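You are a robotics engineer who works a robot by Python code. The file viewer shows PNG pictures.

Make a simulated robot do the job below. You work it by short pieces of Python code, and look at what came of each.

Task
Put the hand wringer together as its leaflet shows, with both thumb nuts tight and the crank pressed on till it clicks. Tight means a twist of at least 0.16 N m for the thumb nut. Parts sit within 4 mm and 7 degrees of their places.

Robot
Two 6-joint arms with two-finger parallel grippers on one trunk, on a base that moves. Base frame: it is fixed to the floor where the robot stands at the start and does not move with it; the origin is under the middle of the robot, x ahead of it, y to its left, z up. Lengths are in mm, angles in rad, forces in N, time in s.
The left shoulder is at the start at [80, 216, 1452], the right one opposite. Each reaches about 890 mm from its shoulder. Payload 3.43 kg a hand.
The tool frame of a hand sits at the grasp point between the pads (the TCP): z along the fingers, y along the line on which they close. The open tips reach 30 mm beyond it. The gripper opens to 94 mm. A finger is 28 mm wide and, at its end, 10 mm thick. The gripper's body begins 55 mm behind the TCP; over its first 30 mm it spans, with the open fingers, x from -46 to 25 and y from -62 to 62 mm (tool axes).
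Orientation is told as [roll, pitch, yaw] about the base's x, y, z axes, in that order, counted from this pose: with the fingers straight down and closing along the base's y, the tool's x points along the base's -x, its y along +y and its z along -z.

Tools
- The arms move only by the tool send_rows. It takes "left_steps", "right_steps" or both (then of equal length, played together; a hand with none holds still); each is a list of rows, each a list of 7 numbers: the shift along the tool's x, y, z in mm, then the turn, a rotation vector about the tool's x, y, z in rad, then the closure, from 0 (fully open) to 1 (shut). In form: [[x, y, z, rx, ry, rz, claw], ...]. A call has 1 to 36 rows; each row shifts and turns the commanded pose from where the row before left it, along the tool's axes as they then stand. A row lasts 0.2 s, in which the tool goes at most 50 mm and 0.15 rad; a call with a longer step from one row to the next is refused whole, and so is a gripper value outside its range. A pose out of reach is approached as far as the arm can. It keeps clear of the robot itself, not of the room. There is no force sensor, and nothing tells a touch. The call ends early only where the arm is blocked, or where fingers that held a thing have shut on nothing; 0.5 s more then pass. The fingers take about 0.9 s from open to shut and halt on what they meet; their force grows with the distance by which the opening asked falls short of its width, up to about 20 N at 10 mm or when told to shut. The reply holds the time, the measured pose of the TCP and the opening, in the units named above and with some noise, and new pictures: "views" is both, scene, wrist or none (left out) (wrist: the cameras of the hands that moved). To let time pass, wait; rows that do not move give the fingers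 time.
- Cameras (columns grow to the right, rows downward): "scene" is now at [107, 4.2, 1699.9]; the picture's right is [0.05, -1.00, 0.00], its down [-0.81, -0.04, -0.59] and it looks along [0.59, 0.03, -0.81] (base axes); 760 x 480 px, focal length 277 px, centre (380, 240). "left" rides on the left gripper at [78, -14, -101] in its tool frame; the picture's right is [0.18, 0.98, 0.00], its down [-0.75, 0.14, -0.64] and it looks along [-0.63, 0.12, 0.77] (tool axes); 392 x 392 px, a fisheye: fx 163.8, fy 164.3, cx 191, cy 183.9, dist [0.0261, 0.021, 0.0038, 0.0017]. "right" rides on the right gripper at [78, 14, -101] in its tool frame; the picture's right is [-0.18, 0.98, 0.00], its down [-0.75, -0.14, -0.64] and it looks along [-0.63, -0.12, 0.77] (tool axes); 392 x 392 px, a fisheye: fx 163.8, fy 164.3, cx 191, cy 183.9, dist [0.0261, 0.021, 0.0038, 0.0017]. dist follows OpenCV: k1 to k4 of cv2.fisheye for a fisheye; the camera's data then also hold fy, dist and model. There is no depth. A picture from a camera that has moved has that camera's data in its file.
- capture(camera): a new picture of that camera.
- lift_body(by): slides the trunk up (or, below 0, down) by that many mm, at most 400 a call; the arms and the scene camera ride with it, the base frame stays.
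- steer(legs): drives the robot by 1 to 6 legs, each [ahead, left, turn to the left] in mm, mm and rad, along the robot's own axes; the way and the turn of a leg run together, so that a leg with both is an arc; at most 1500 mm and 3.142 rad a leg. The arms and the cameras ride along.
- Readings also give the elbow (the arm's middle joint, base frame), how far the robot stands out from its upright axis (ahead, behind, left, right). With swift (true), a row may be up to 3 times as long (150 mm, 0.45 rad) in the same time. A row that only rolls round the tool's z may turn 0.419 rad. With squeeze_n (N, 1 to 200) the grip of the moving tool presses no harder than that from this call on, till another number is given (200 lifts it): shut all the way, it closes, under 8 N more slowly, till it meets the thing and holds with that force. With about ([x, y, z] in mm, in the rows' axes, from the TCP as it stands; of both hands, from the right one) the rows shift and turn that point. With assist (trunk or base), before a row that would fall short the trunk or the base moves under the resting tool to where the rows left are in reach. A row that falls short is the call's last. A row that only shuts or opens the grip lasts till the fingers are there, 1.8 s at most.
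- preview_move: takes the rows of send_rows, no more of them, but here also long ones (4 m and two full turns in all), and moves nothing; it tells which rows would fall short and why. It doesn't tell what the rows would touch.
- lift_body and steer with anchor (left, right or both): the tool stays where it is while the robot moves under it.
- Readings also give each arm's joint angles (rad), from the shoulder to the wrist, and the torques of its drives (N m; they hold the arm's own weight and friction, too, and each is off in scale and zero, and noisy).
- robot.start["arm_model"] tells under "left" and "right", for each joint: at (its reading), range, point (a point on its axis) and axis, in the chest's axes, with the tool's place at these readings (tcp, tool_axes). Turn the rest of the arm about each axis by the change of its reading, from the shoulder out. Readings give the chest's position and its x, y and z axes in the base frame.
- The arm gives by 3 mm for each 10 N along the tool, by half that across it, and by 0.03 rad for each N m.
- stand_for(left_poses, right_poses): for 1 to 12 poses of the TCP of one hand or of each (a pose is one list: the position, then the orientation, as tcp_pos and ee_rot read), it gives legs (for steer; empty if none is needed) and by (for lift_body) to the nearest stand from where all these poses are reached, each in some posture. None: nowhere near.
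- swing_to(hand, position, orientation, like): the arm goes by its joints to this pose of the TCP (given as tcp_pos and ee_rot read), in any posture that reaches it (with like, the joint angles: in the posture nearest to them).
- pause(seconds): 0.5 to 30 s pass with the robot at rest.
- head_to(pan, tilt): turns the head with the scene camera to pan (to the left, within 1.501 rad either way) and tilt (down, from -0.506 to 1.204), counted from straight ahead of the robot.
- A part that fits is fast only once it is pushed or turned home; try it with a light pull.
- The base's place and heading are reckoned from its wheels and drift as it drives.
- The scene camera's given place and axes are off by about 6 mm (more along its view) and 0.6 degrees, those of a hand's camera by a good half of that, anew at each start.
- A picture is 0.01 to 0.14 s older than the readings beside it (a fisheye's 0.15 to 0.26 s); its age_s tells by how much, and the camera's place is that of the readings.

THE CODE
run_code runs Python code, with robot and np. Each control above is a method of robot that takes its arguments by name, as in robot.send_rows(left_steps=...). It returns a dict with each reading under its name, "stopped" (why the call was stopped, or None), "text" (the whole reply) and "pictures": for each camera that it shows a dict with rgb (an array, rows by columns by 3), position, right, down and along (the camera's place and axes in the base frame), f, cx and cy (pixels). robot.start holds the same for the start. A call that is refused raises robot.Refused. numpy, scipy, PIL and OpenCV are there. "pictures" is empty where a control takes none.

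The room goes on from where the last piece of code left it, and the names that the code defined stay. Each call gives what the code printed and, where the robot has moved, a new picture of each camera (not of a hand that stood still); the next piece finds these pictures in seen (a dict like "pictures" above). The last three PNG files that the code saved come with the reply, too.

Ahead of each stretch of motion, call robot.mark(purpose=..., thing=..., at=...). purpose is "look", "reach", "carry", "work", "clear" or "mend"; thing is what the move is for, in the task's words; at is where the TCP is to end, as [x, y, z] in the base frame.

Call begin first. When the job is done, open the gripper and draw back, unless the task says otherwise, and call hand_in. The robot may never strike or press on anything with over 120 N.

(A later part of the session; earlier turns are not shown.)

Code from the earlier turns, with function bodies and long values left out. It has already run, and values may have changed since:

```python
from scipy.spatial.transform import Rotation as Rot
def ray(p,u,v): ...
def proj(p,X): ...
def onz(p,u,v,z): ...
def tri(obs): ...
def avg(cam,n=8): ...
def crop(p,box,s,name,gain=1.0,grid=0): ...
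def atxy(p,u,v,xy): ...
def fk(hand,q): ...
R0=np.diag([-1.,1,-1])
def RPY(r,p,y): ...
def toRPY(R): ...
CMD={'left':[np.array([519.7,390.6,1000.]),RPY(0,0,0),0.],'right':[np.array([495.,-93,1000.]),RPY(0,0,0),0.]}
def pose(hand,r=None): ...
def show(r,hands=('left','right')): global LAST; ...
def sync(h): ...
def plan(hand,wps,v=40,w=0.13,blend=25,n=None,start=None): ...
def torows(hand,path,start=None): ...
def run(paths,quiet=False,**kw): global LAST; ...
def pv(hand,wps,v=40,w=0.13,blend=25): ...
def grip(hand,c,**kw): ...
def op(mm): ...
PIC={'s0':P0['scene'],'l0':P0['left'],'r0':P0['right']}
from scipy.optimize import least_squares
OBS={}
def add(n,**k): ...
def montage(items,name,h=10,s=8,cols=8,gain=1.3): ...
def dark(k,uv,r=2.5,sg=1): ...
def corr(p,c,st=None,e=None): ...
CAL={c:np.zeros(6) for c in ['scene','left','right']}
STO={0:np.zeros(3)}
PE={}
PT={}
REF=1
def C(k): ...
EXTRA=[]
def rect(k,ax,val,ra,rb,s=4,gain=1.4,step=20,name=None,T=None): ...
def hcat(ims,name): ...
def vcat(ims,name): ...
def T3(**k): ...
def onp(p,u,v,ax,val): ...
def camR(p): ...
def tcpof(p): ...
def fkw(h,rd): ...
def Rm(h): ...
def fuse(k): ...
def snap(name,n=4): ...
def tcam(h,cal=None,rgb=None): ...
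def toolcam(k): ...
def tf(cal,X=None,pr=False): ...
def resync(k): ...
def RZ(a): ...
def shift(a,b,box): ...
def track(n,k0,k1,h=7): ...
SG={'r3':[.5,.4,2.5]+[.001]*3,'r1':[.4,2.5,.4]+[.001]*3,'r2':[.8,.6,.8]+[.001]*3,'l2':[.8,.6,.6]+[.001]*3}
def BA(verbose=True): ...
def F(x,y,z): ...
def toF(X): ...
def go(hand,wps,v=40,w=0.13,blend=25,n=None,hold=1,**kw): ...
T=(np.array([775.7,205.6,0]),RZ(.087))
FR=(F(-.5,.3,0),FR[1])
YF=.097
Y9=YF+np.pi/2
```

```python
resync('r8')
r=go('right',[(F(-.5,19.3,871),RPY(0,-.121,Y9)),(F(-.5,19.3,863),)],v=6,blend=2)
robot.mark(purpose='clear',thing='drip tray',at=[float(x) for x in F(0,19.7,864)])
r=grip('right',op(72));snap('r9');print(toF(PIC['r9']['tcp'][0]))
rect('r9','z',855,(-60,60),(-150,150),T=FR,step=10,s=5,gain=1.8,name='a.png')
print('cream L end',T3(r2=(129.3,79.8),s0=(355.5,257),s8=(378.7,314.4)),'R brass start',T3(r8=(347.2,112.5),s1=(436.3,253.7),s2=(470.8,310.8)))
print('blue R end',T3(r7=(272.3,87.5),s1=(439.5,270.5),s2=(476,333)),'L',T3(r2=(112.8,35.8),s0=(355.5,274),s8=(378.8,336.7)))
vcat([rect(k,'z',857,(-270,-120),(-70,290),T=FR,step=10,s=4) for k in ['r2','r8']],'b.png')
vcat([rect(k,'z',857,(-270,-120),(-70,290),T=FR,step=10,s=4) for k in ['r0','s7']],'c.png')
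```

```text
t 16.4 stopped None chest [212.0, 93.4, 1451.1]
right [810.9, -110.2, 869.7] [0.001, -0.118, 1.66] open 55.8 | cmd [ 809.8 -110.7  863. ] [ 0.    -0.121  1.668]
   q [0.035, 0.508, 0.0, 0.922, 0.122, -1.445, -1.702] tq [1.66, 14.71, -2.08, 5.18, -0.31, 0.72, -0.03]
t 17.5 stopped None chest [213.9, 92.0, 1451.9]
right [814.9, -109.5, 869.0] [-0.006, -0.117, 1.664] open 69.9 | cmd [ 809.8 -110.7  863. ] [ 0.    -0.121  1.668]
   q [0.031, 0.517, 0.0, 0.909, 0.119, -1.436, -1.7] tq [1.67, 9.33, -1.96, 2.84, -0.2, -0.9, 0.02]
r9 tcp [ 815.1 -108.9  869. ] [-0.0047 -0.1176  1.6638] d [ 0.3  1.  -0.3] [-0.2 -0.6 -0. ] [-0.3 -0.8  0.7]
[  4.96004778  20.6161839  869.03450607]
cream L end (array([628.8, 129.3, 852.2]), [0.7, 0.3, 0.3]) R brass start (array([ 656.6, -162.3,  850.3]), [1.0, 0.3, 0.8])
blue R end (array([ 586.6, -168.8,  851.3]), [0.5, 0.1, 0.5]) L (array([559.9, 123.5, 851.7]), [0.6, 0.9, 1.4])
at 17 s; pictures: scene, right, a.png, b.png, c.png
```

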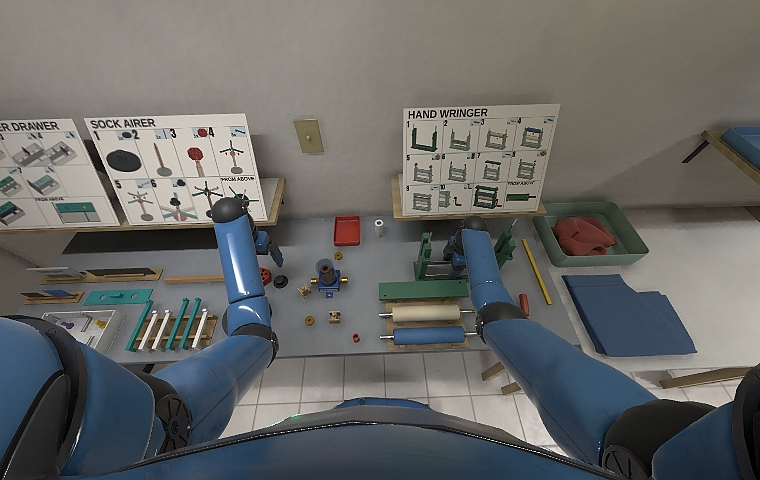

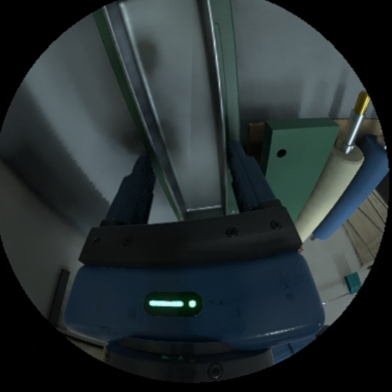

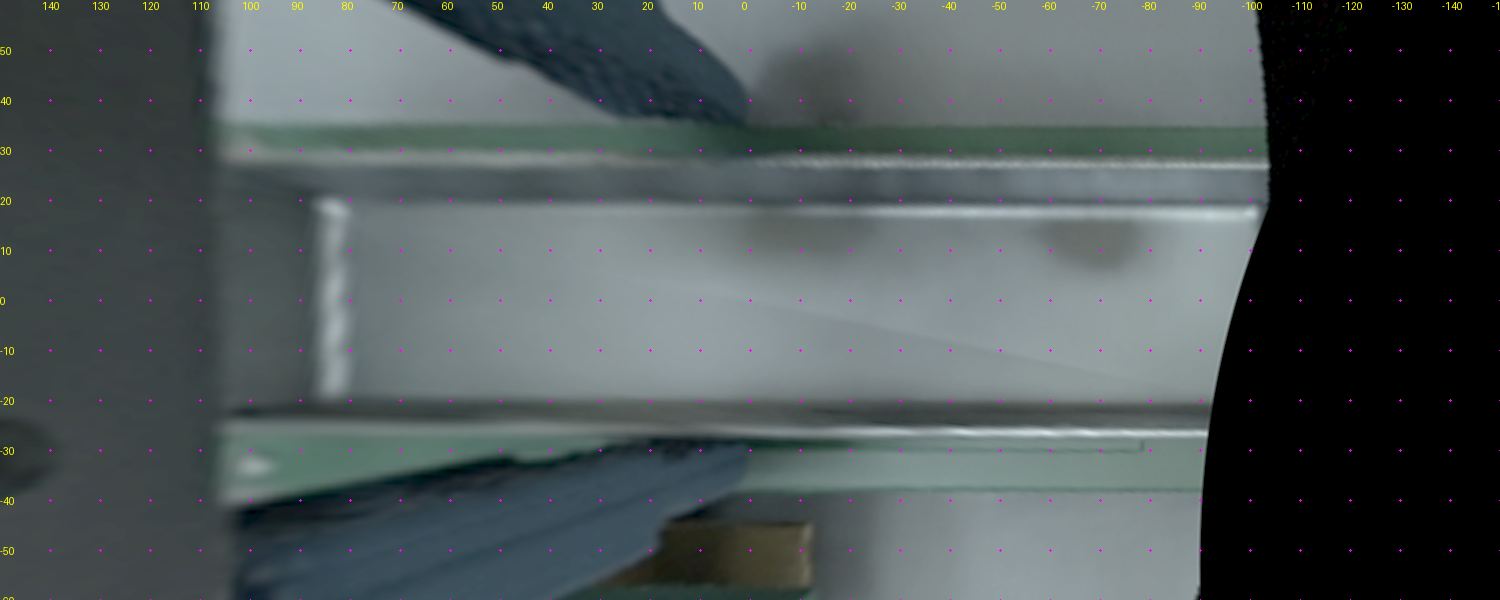

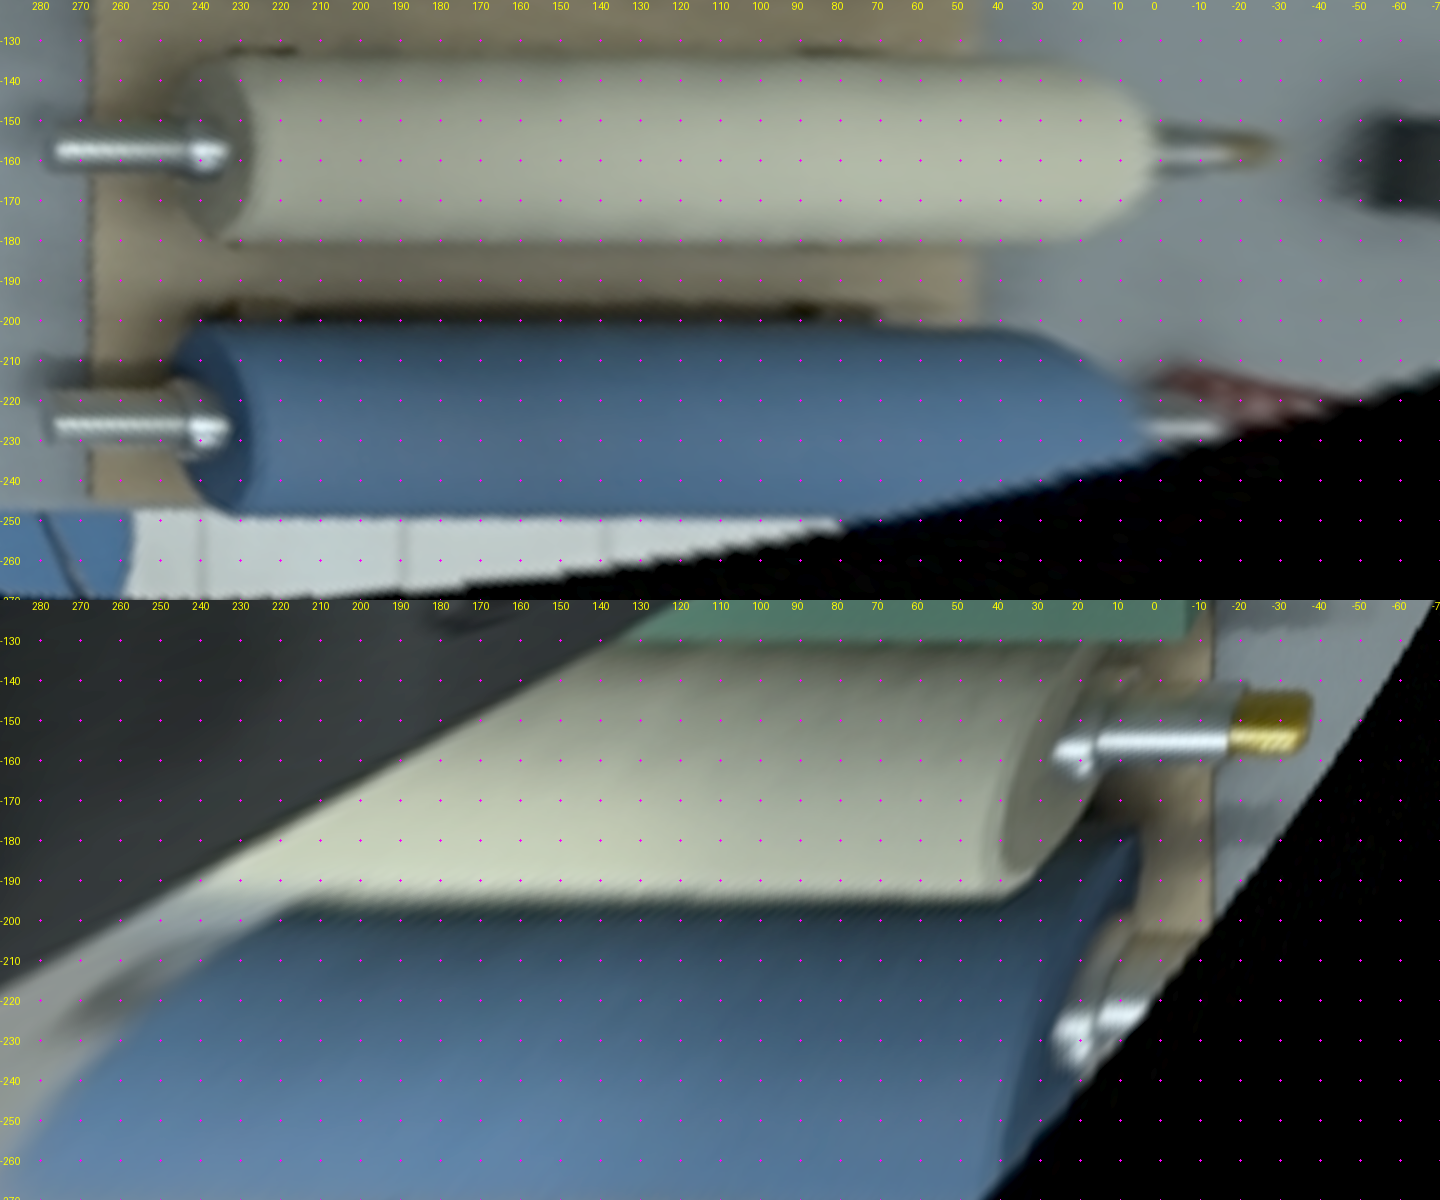

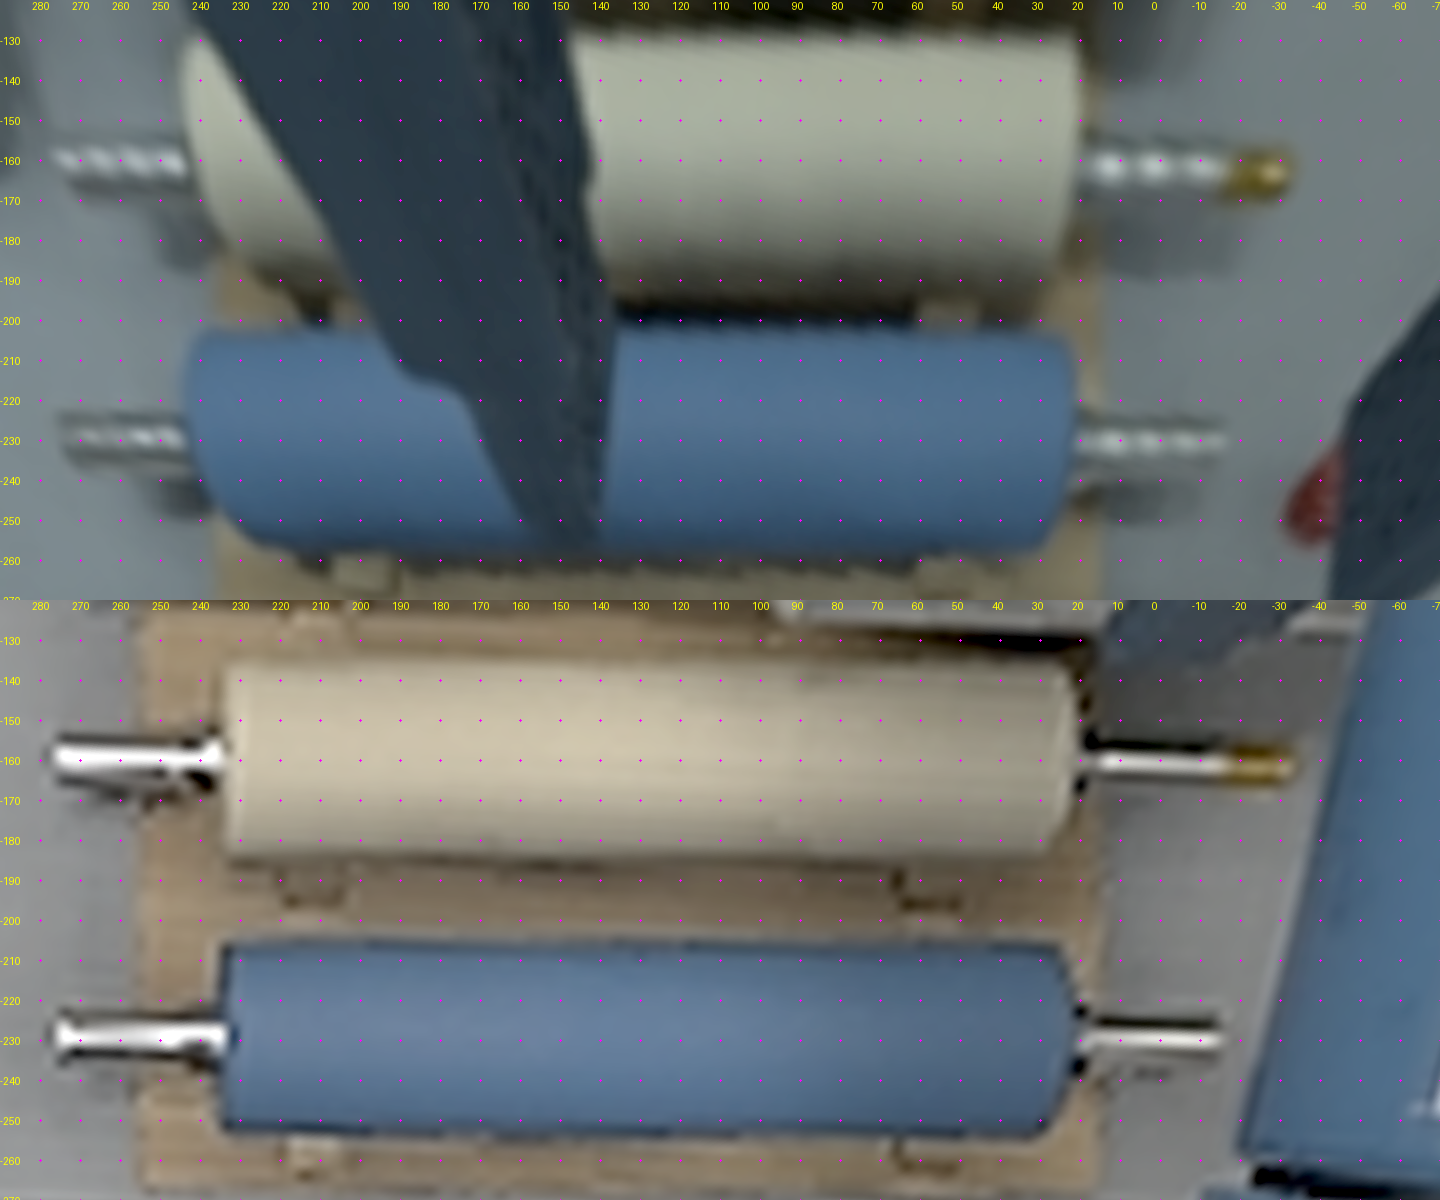

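```python
robot.mark(purpose='clear',thing='drip tray',at=[float(x) for x in F(0,19.7,920)])
r=robot.lift_body(by=55);show(r);print(r['trunk travel left (down, up)'])
for h in CMD: CMD[h][0]=CMD[h][0]+[0,0,55]
snap('r10');snap('l10');snap('s10')
rect('r10','z',855,(-60,60),(-150,150),T=FR,step=10,s=5,gain=1.8,name='a.png')
def RF(fwd=0,yaw=np.pi/2,side=0):
    """tool turned by yaw relative to the frame; fingers lean forward (+x of frame) by fwd and to +y by side"""
    return FR[1]@Rot.from_rotvec([side,0,0]).as_matrix()@Rot.from_rotvec([0,-fwd,0]).as_matrix()@RZ(yaw)@R0
for t in [0,.1,.2]:
    pv('right',[(F(-158,130,940),RF(0)),(F(-120,0,1127),RF(t)),(F(0,0,1127),),(F(0,0,943),)])
```

```text
t 18.7 stopped None chest [214.6, 90.6, 1506.4]
left [730.1, 488.7, 1054.5] [0.001, 0.001, 0.009] open 94.0 | cmd [728.4 487.5 999.7] [ 0.001 -0.001  0.009]
   q [0.379, 0.363, 0.0, 1.574, 0.0, -1.937, -0.379] tq [-1.09, 12.1, -0.61, 5.55, 0.02, -0.26, -0.05]
right [812.6, -109.8, 918.2] [-0.001, -0.121, 1.661] open 71.7 | cmd [ 809.8 -110.7  863. ] [ 0.    -0.121  1.668]
   q [0.035, 0.51, 0.0, 0.906, 0.12, -1.429, -1.703] tq [1.01, 17.19, -1.85, 6.85, 0.12, 0.06, 0.03]
[-837.0, 3.0]
r10 tcp [ 811.8 -110.2  918.3] [-0.001  -0.1206  1.662 ] d [-0.7  0.9 -0.4] [ 0.8  0.4 -0.1] [-0.2 -2.5  0.8]
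l10 tcp [ 729.6  487.9 1054.3] [0.0005 0.001  0.0098] d [-0.4 -0.2 -0.6] [0.5 0.8 0.2] [-0.1 -1.3  0.7]
right hand would fall short: row 10, 11, 12 (row 10: joint 5 at its end (1 is at the shoulder); short by 40.0 mm and 0.0 rad; another posture of the arm reaches the last pose; with assist the robot looks for a place from which the rows are in reach)
right hand would fall short: row 10, 11, 12 (row 10: joint 5 at its end (1 is at the shoulder); short by 12.0 mm and 0.0 rad; another posture of the arm reaches the last pose; with assist the robot looks for a place from which the rows are in reach)
right hand would fall short: row 11, 12 (row 11: joint 5 at its end (1 is at the shoulder); short by 11.0 mm and 0.0 rad; another posture of the arm reaches the last pose; with assist the robot looks for a place from which the rows are in reach)
at 19 s; pictures: scene, right, left, a.png
```

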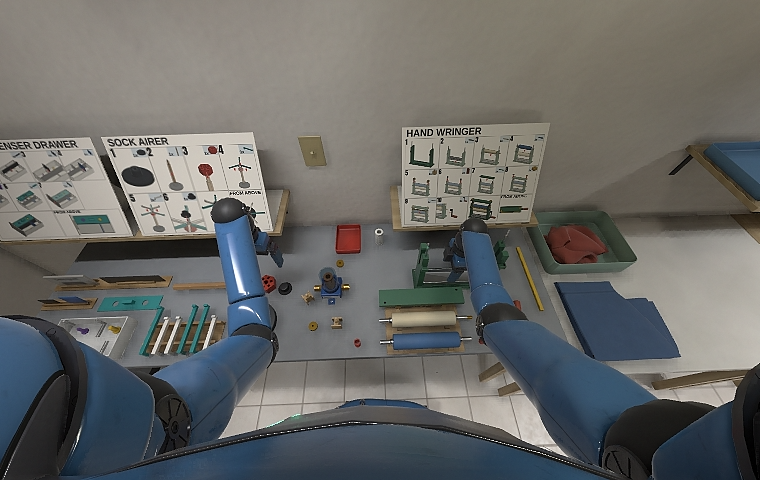

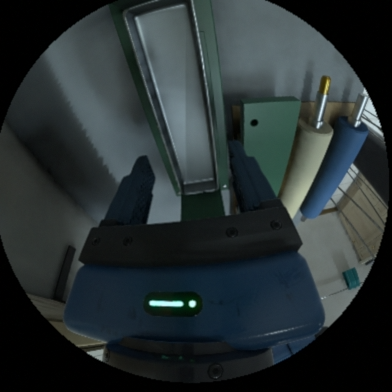

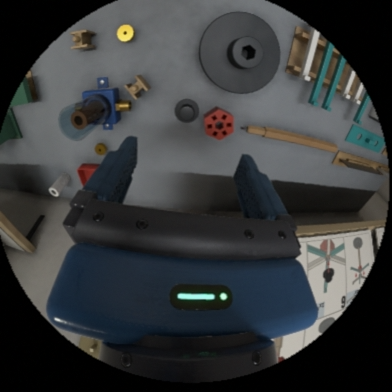

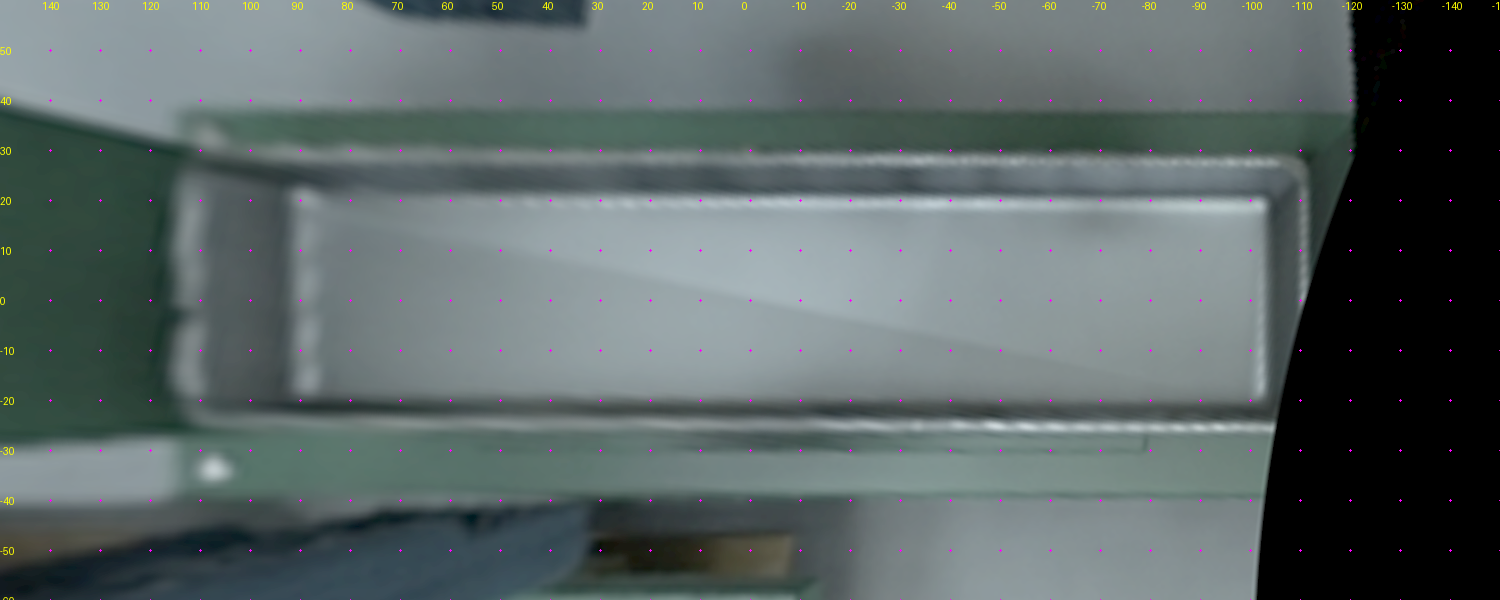

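```python
hcat([rect('r2','y',134.3,(900,1110),(-65,45),T=FR,step=10,s=5,gain=1.8),rect('r2','y',-114.7,(900,1110),(-65,45),T=FR,step=10,s=5,gain=1.8),rect('s2','y',-114.7,(900,1110),(-65,45),T=FR,step=10,s=5,gain=1.8)],'a.png')
resync('r10')
wps=[(F(-105,25,940),RF(0,side=.05),op(56)),(F(-150,110,935),RF(0),op(53)),(F(-158.5,130.5,912),)]
pv('right',wps)
robot.mark(purpose='reach',thing='lower roller',at=[float(x) for x in F(-158.5,130.5,868)])
r=go('right',wps);snap('r11');snap('s11');print(toF(PIC['r11']['tcp'][0]))
rect('r11','z',851,(-270,-90),(-40,290),T=FR,step=10,s=4,name='b.png');
```

```text
every row is in reach
t 20.7 stopped None chest [214.2, 90.8, 1506.5]
right [639.5, -15.7, 913.8] [0.004, 0.004, 1.666] open 52.6 | cmd [641.8 -15.3 912. ] [0.    0.    1.668]
   q [-0.291, 0.012, 0.0, 1.592, -0.003, -1.609, -1.367] tq [1.54, 9.79, -1.97, 7.26, 0.03, 0.17, -0.07]
r11 tcp [639.3 -16.4 913.4] [0.0042 0.0044 1.667 ] d [-0.   0.2 -0.4] [0.2 0.7 0.4] [-0.3 -1.8 -0. ]
[-161.0508835   129.66438034  913.36325147]
at 21 s; pictures: scene, right, a.png, b.png
```

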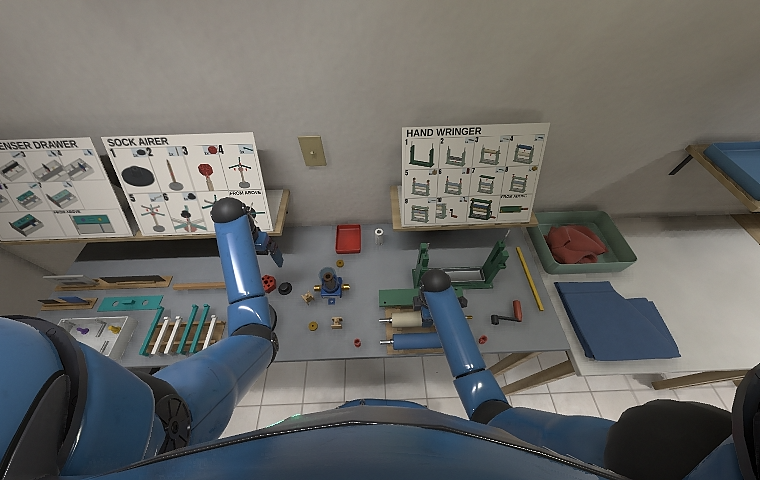

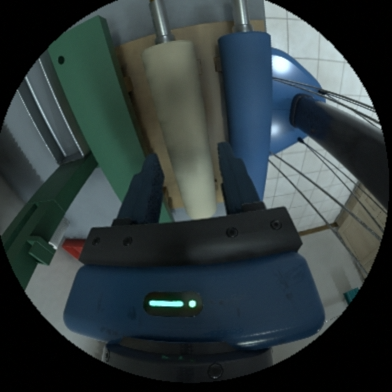

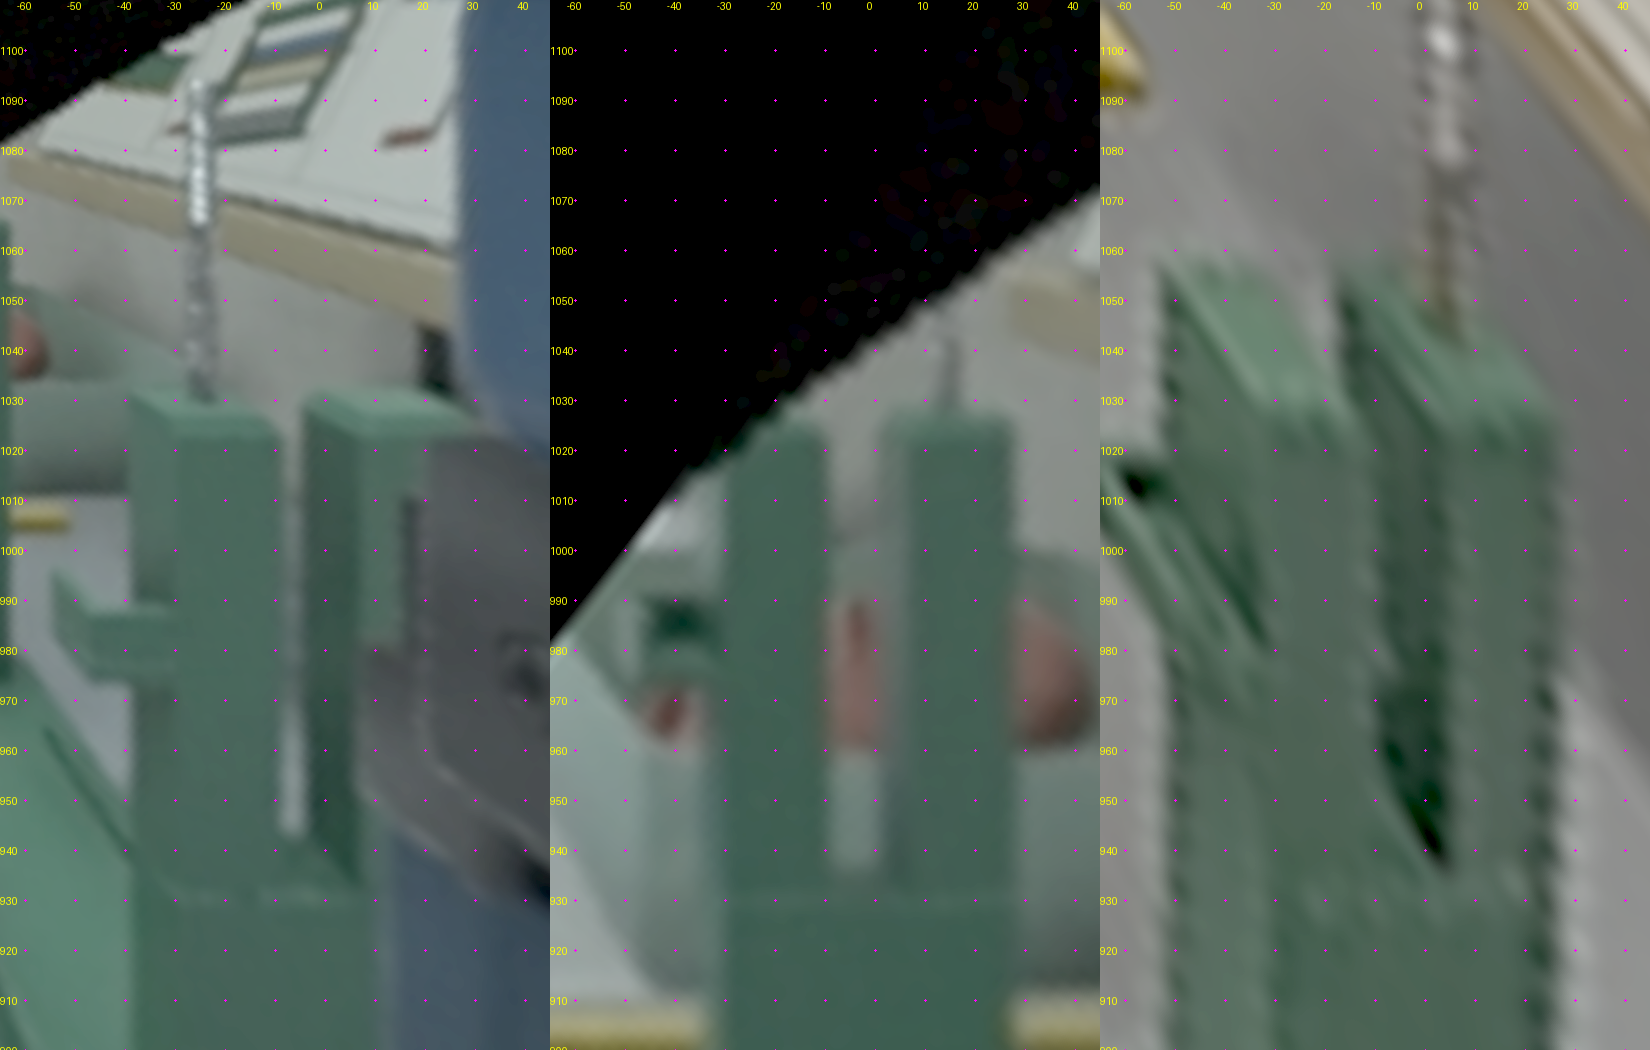

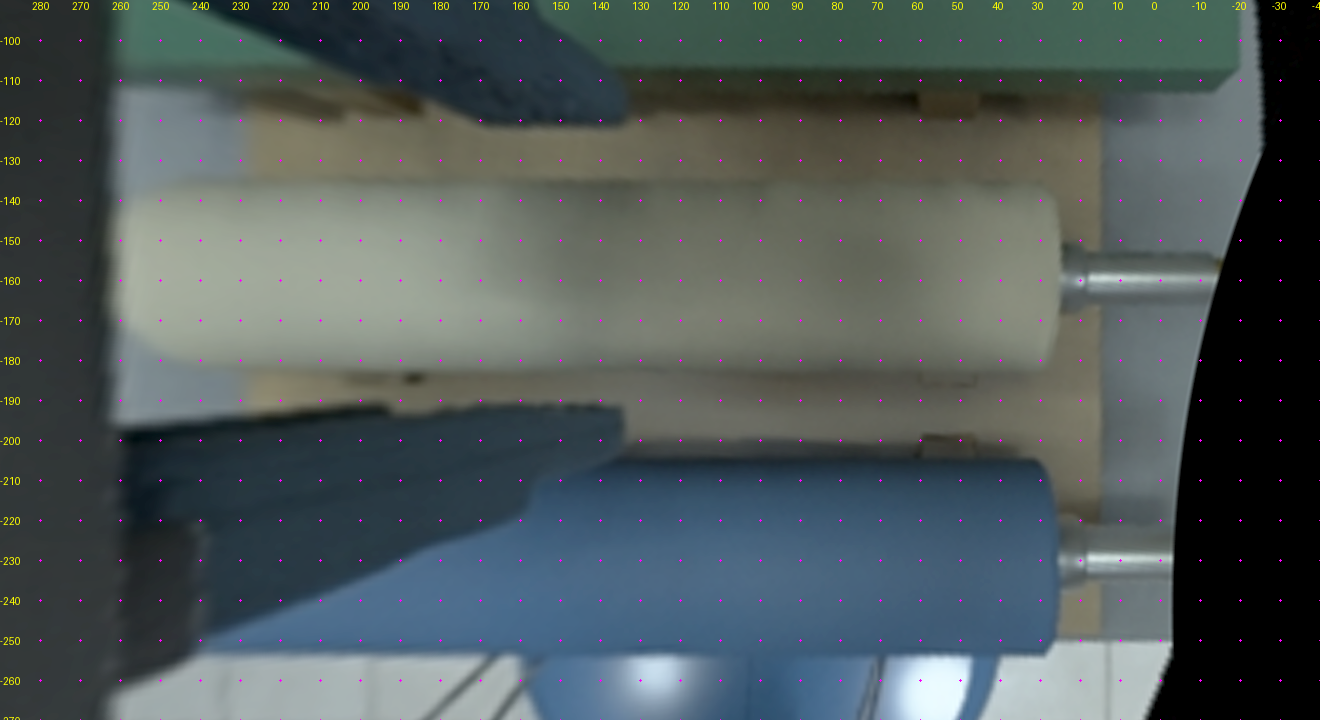

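```python
resync('r11')
r=go('right',[(F(-159.3,130.8,895),RF(0)),(F(-159.3,130.8,866),)],v=22,blend=5,hold=0)
if abs(r['right_tcp_pos'][2]-866)<3:
    r=grip('right',1)
snap('r12');print(toF(PIC['r12']['tcp'][0]))
add('barR',r10=dark('r10',(254,122),4),r11=dark('r11',(61,60),4),s10=dark('s10',(455,290),2))
crop(PIC['r11'],(0,140,110,280),8,'a.png',gain=2,grid=10)
hcat([rect('r11','y',114.7,(830,1030),(-65,45),T=FR,step=10,s=5,gain=2.2),rect('r11','x',-30,(830,1030),(90,160),T=FR,step=10,s=5,gain=2.2)],'b.png')
crop(PIC['s11'],(400,220,520,300),11,'c.png',gain=1.3,grid=10)
```

```text
t 22.0 stopped None chest [213.6, 93.6, 1506.7]
right [642.0, -14.0, 865.9] [0.004, -0.005, 1.668] open 52.6 | cmd [641.  -15.1 866. ] [0.    0.    1.668]
   q [-0.291, 0.042, 0.0, 1.41, 0.005, -1.454, -1.367] tq [1.58, 9.84, -1.77, 6.29, -0.05, 0.18, -0.05]
t 24.0 stopped None chest [214.0, 93.5, 1506.6]
right [643.3, -13.6, 864.6] [0.001, -0.005, 1.666] open 47.7 | cmd [641.  -15.1 866. ] [0.    0.    1.668]
   q [-0.29, 0.04, 0.0, 1.41, 0.005, -1.449, -1.368] tq [1.37, 11.34, -2.01, 8.87, -0.03, 0.07, 0.01]
r12 tcp [642.6 -13.5 865.2] [-0.0001 -0.0052  1.6668] d [-0.2 -0.   0.2] [ 0.7 -0.1 -0.6] [-0.9  0.3  0.9]
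[-157.48621388  132.22392416  865.20073144]
at 24 s; pictures: scene, right, a.png, b.png, c.png
```

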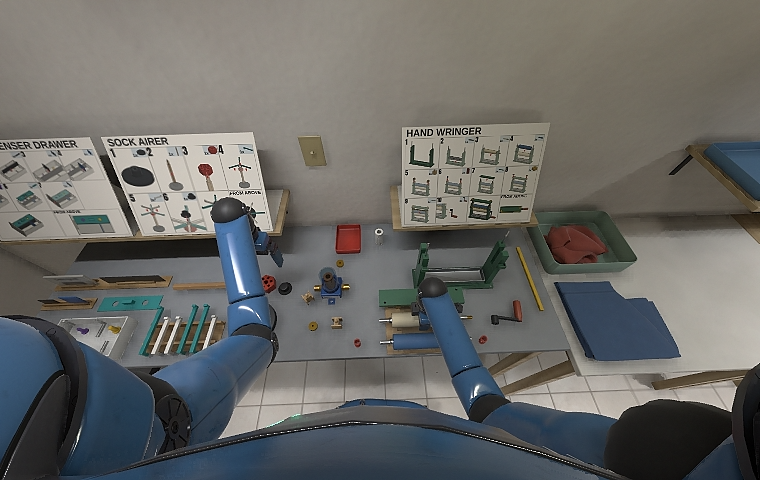

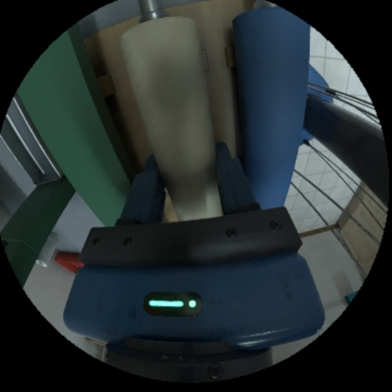

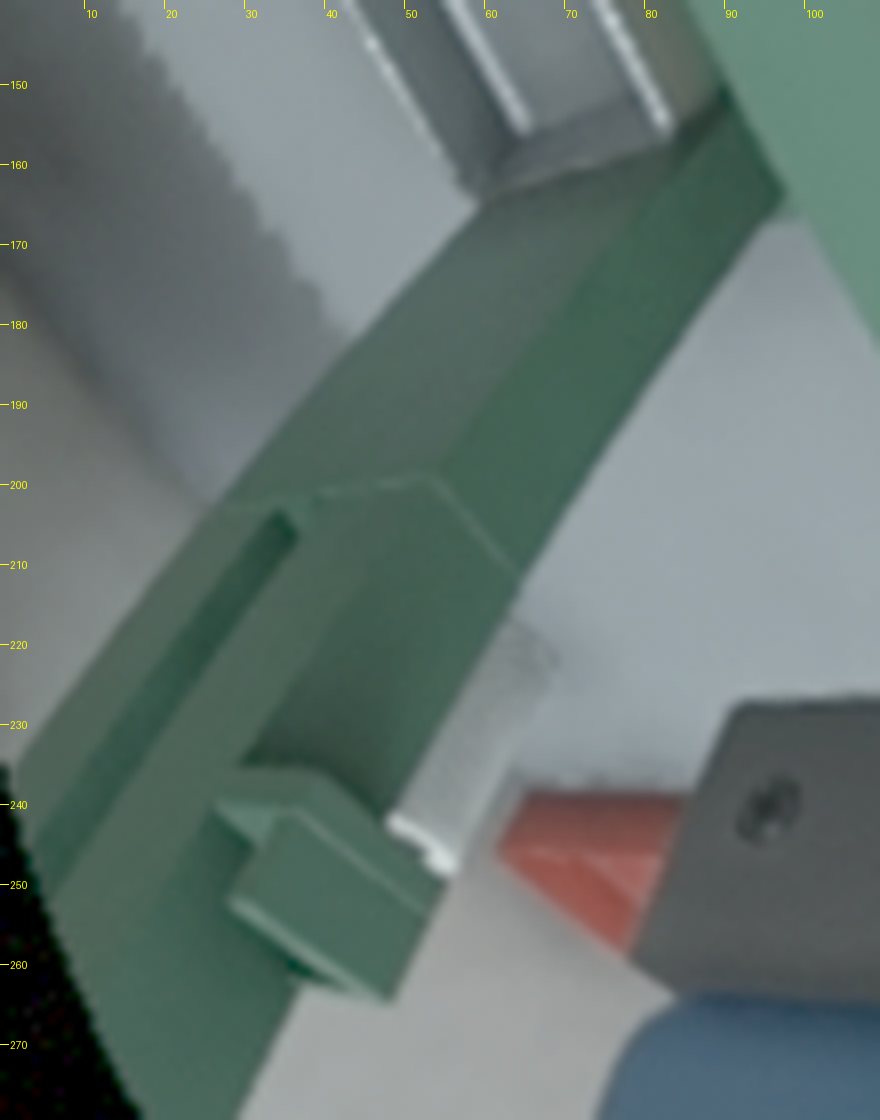

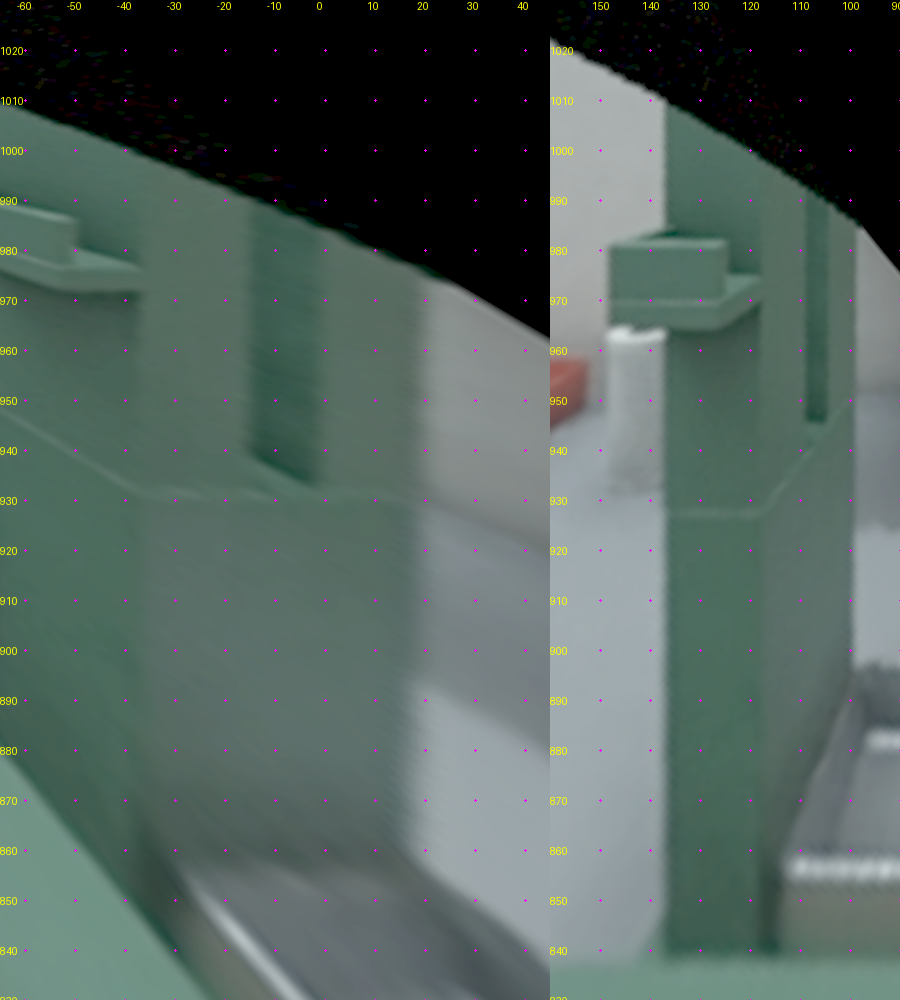

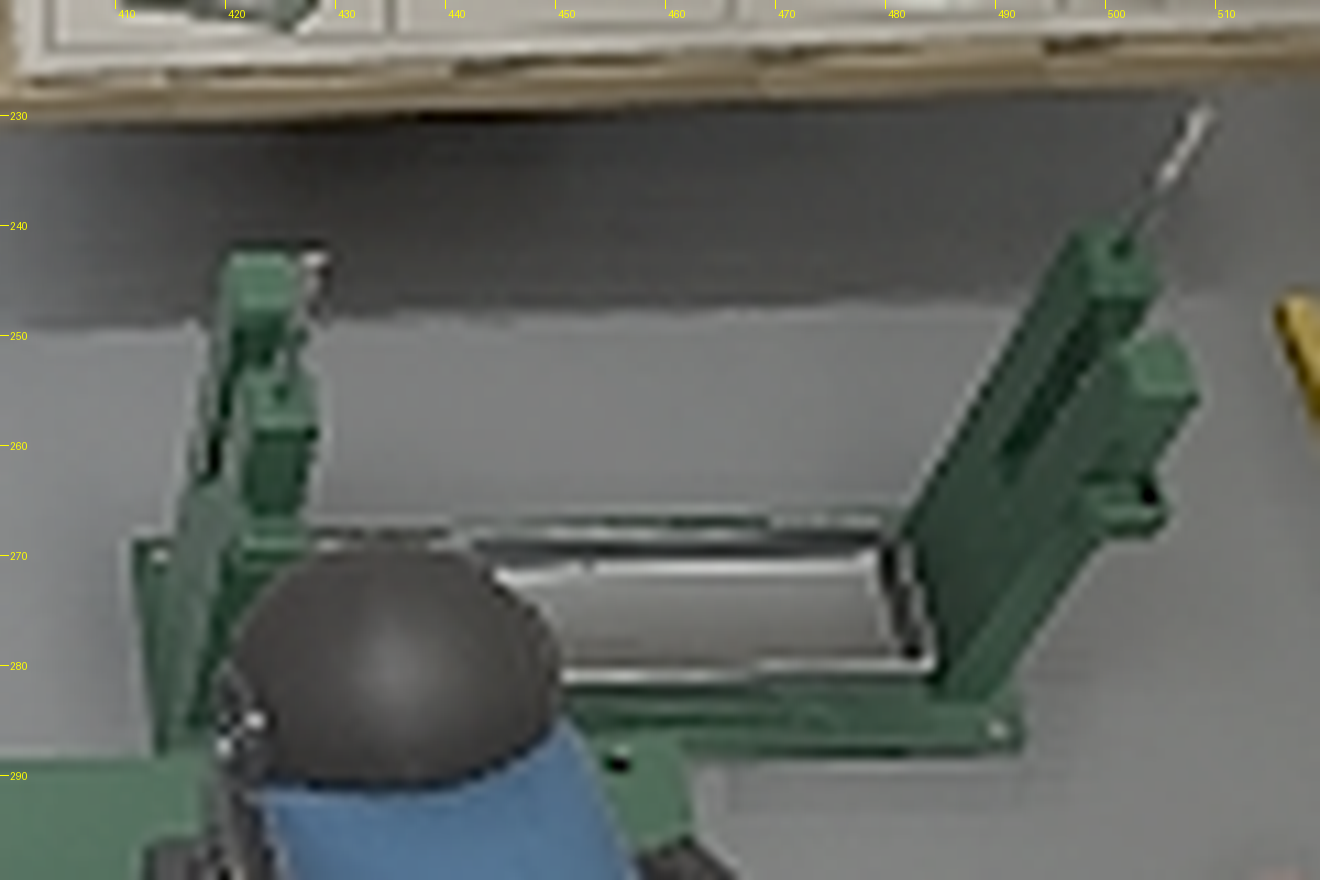

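```python
resync('r12')
wps=[(F(-158,131,915),),(F(-125,60,1020),RF(.17)),(F(-75,10,1128),RF(.33)),(F(-1,1.5,1132),RF(.2)),(F(-1,1.5,1064),RF(.1))]
pv('right',wps,blend=12)
path=plan('right',wps,blend=12)
print(np.array([toF(p+R[:,2]*14.2) for p,R,c in path]).round(0))
```

```text
every row is in reach
[[-158.  132.  867.]
 [-157.  130.  898.]
 [-148.  111.  931.]
 [-137.   89.  963.]
 [-126.   68.  995.]
 [-112.   50. 1028.]
 [ -96.   35. 1061.]
 [ -80.   19. 1094.]
 [ -55.    8. 1115.]
 [ -17.    4. 1117.]
 [   1.    1. 1098.]
 [   1.    1. 1066.]
 [   0.    1. 1050.]]
at 24 s; pictures: scene
```

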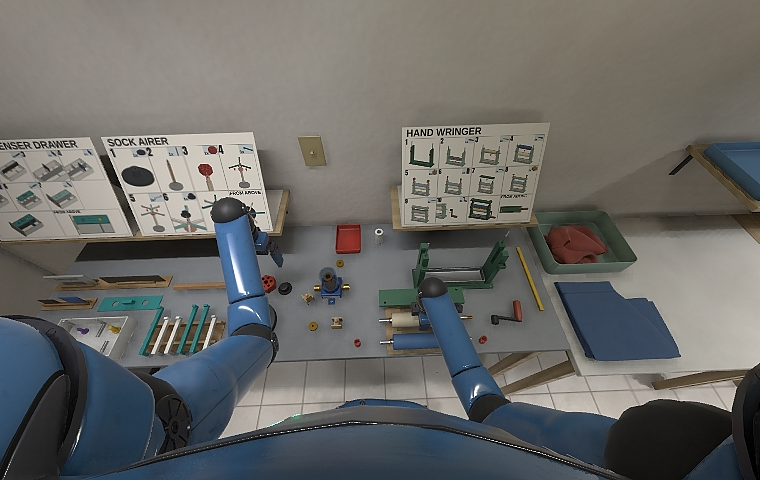

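```python
def at(P,R,off,c=None): return (np.array(P)-R@np.array(off,float),R,c)
OFF=[1.5,0,14.2]
wps=[(F(-158,131,915),),(F(-125,60,1020),RF(.17)),(F(-75,10,1128),RF(.33)),at(F(-1,0,1116),RF(.15),OFF)]
robot.mark(purpose='carry',thing='lower roller',at=[float(x) for x in F(-2,1.5,952)])
r=go('right',wps,blend=15);snap('r13');snap('s13');print(toF(PIC['r13']['tcp'][0]))
crop(PIC['r13'],(60,0,300,240),5,'a.png',gain=1.6,grid=10)
crop(PIC['s13'],(400,190,560,300),8,'c.png',gain=1.3,grid=10)
print(shift(PIC['r12']['rgb'],PIC['r13']['rgb'],(135,2,170,30)))
```

```text
t 27.1 stopped None chest [214.7, 91.7, 1507.7]
right [809.6, -128.5, 1130.3] [-0.153, -0.003, 1.677] open 47.7 | cmd [ 808.9 -128.7 1130. ] [-0.15   0.     1.668]
   q [0.028, 0.456, 0.0, 1.672, 0.021, -1.976, -1.682] tq [1.14, 19.75, -1.89, 8.82, 0.06, 0.62, -0.06]
r13 tcp [ 809.2 -127.6 1130.6] [-0.1524 -0.0022  1.6759] d [-0.5  1.3 -0.7] [ 0.4 -0.9 -0.3] [ 0.2 -0.7  2. ]
[  -2.72968865    2.57129389 1130.56202417]
[-0.44  0.14]
at 27 s; pictures: scene, right, a.png, c.png
```

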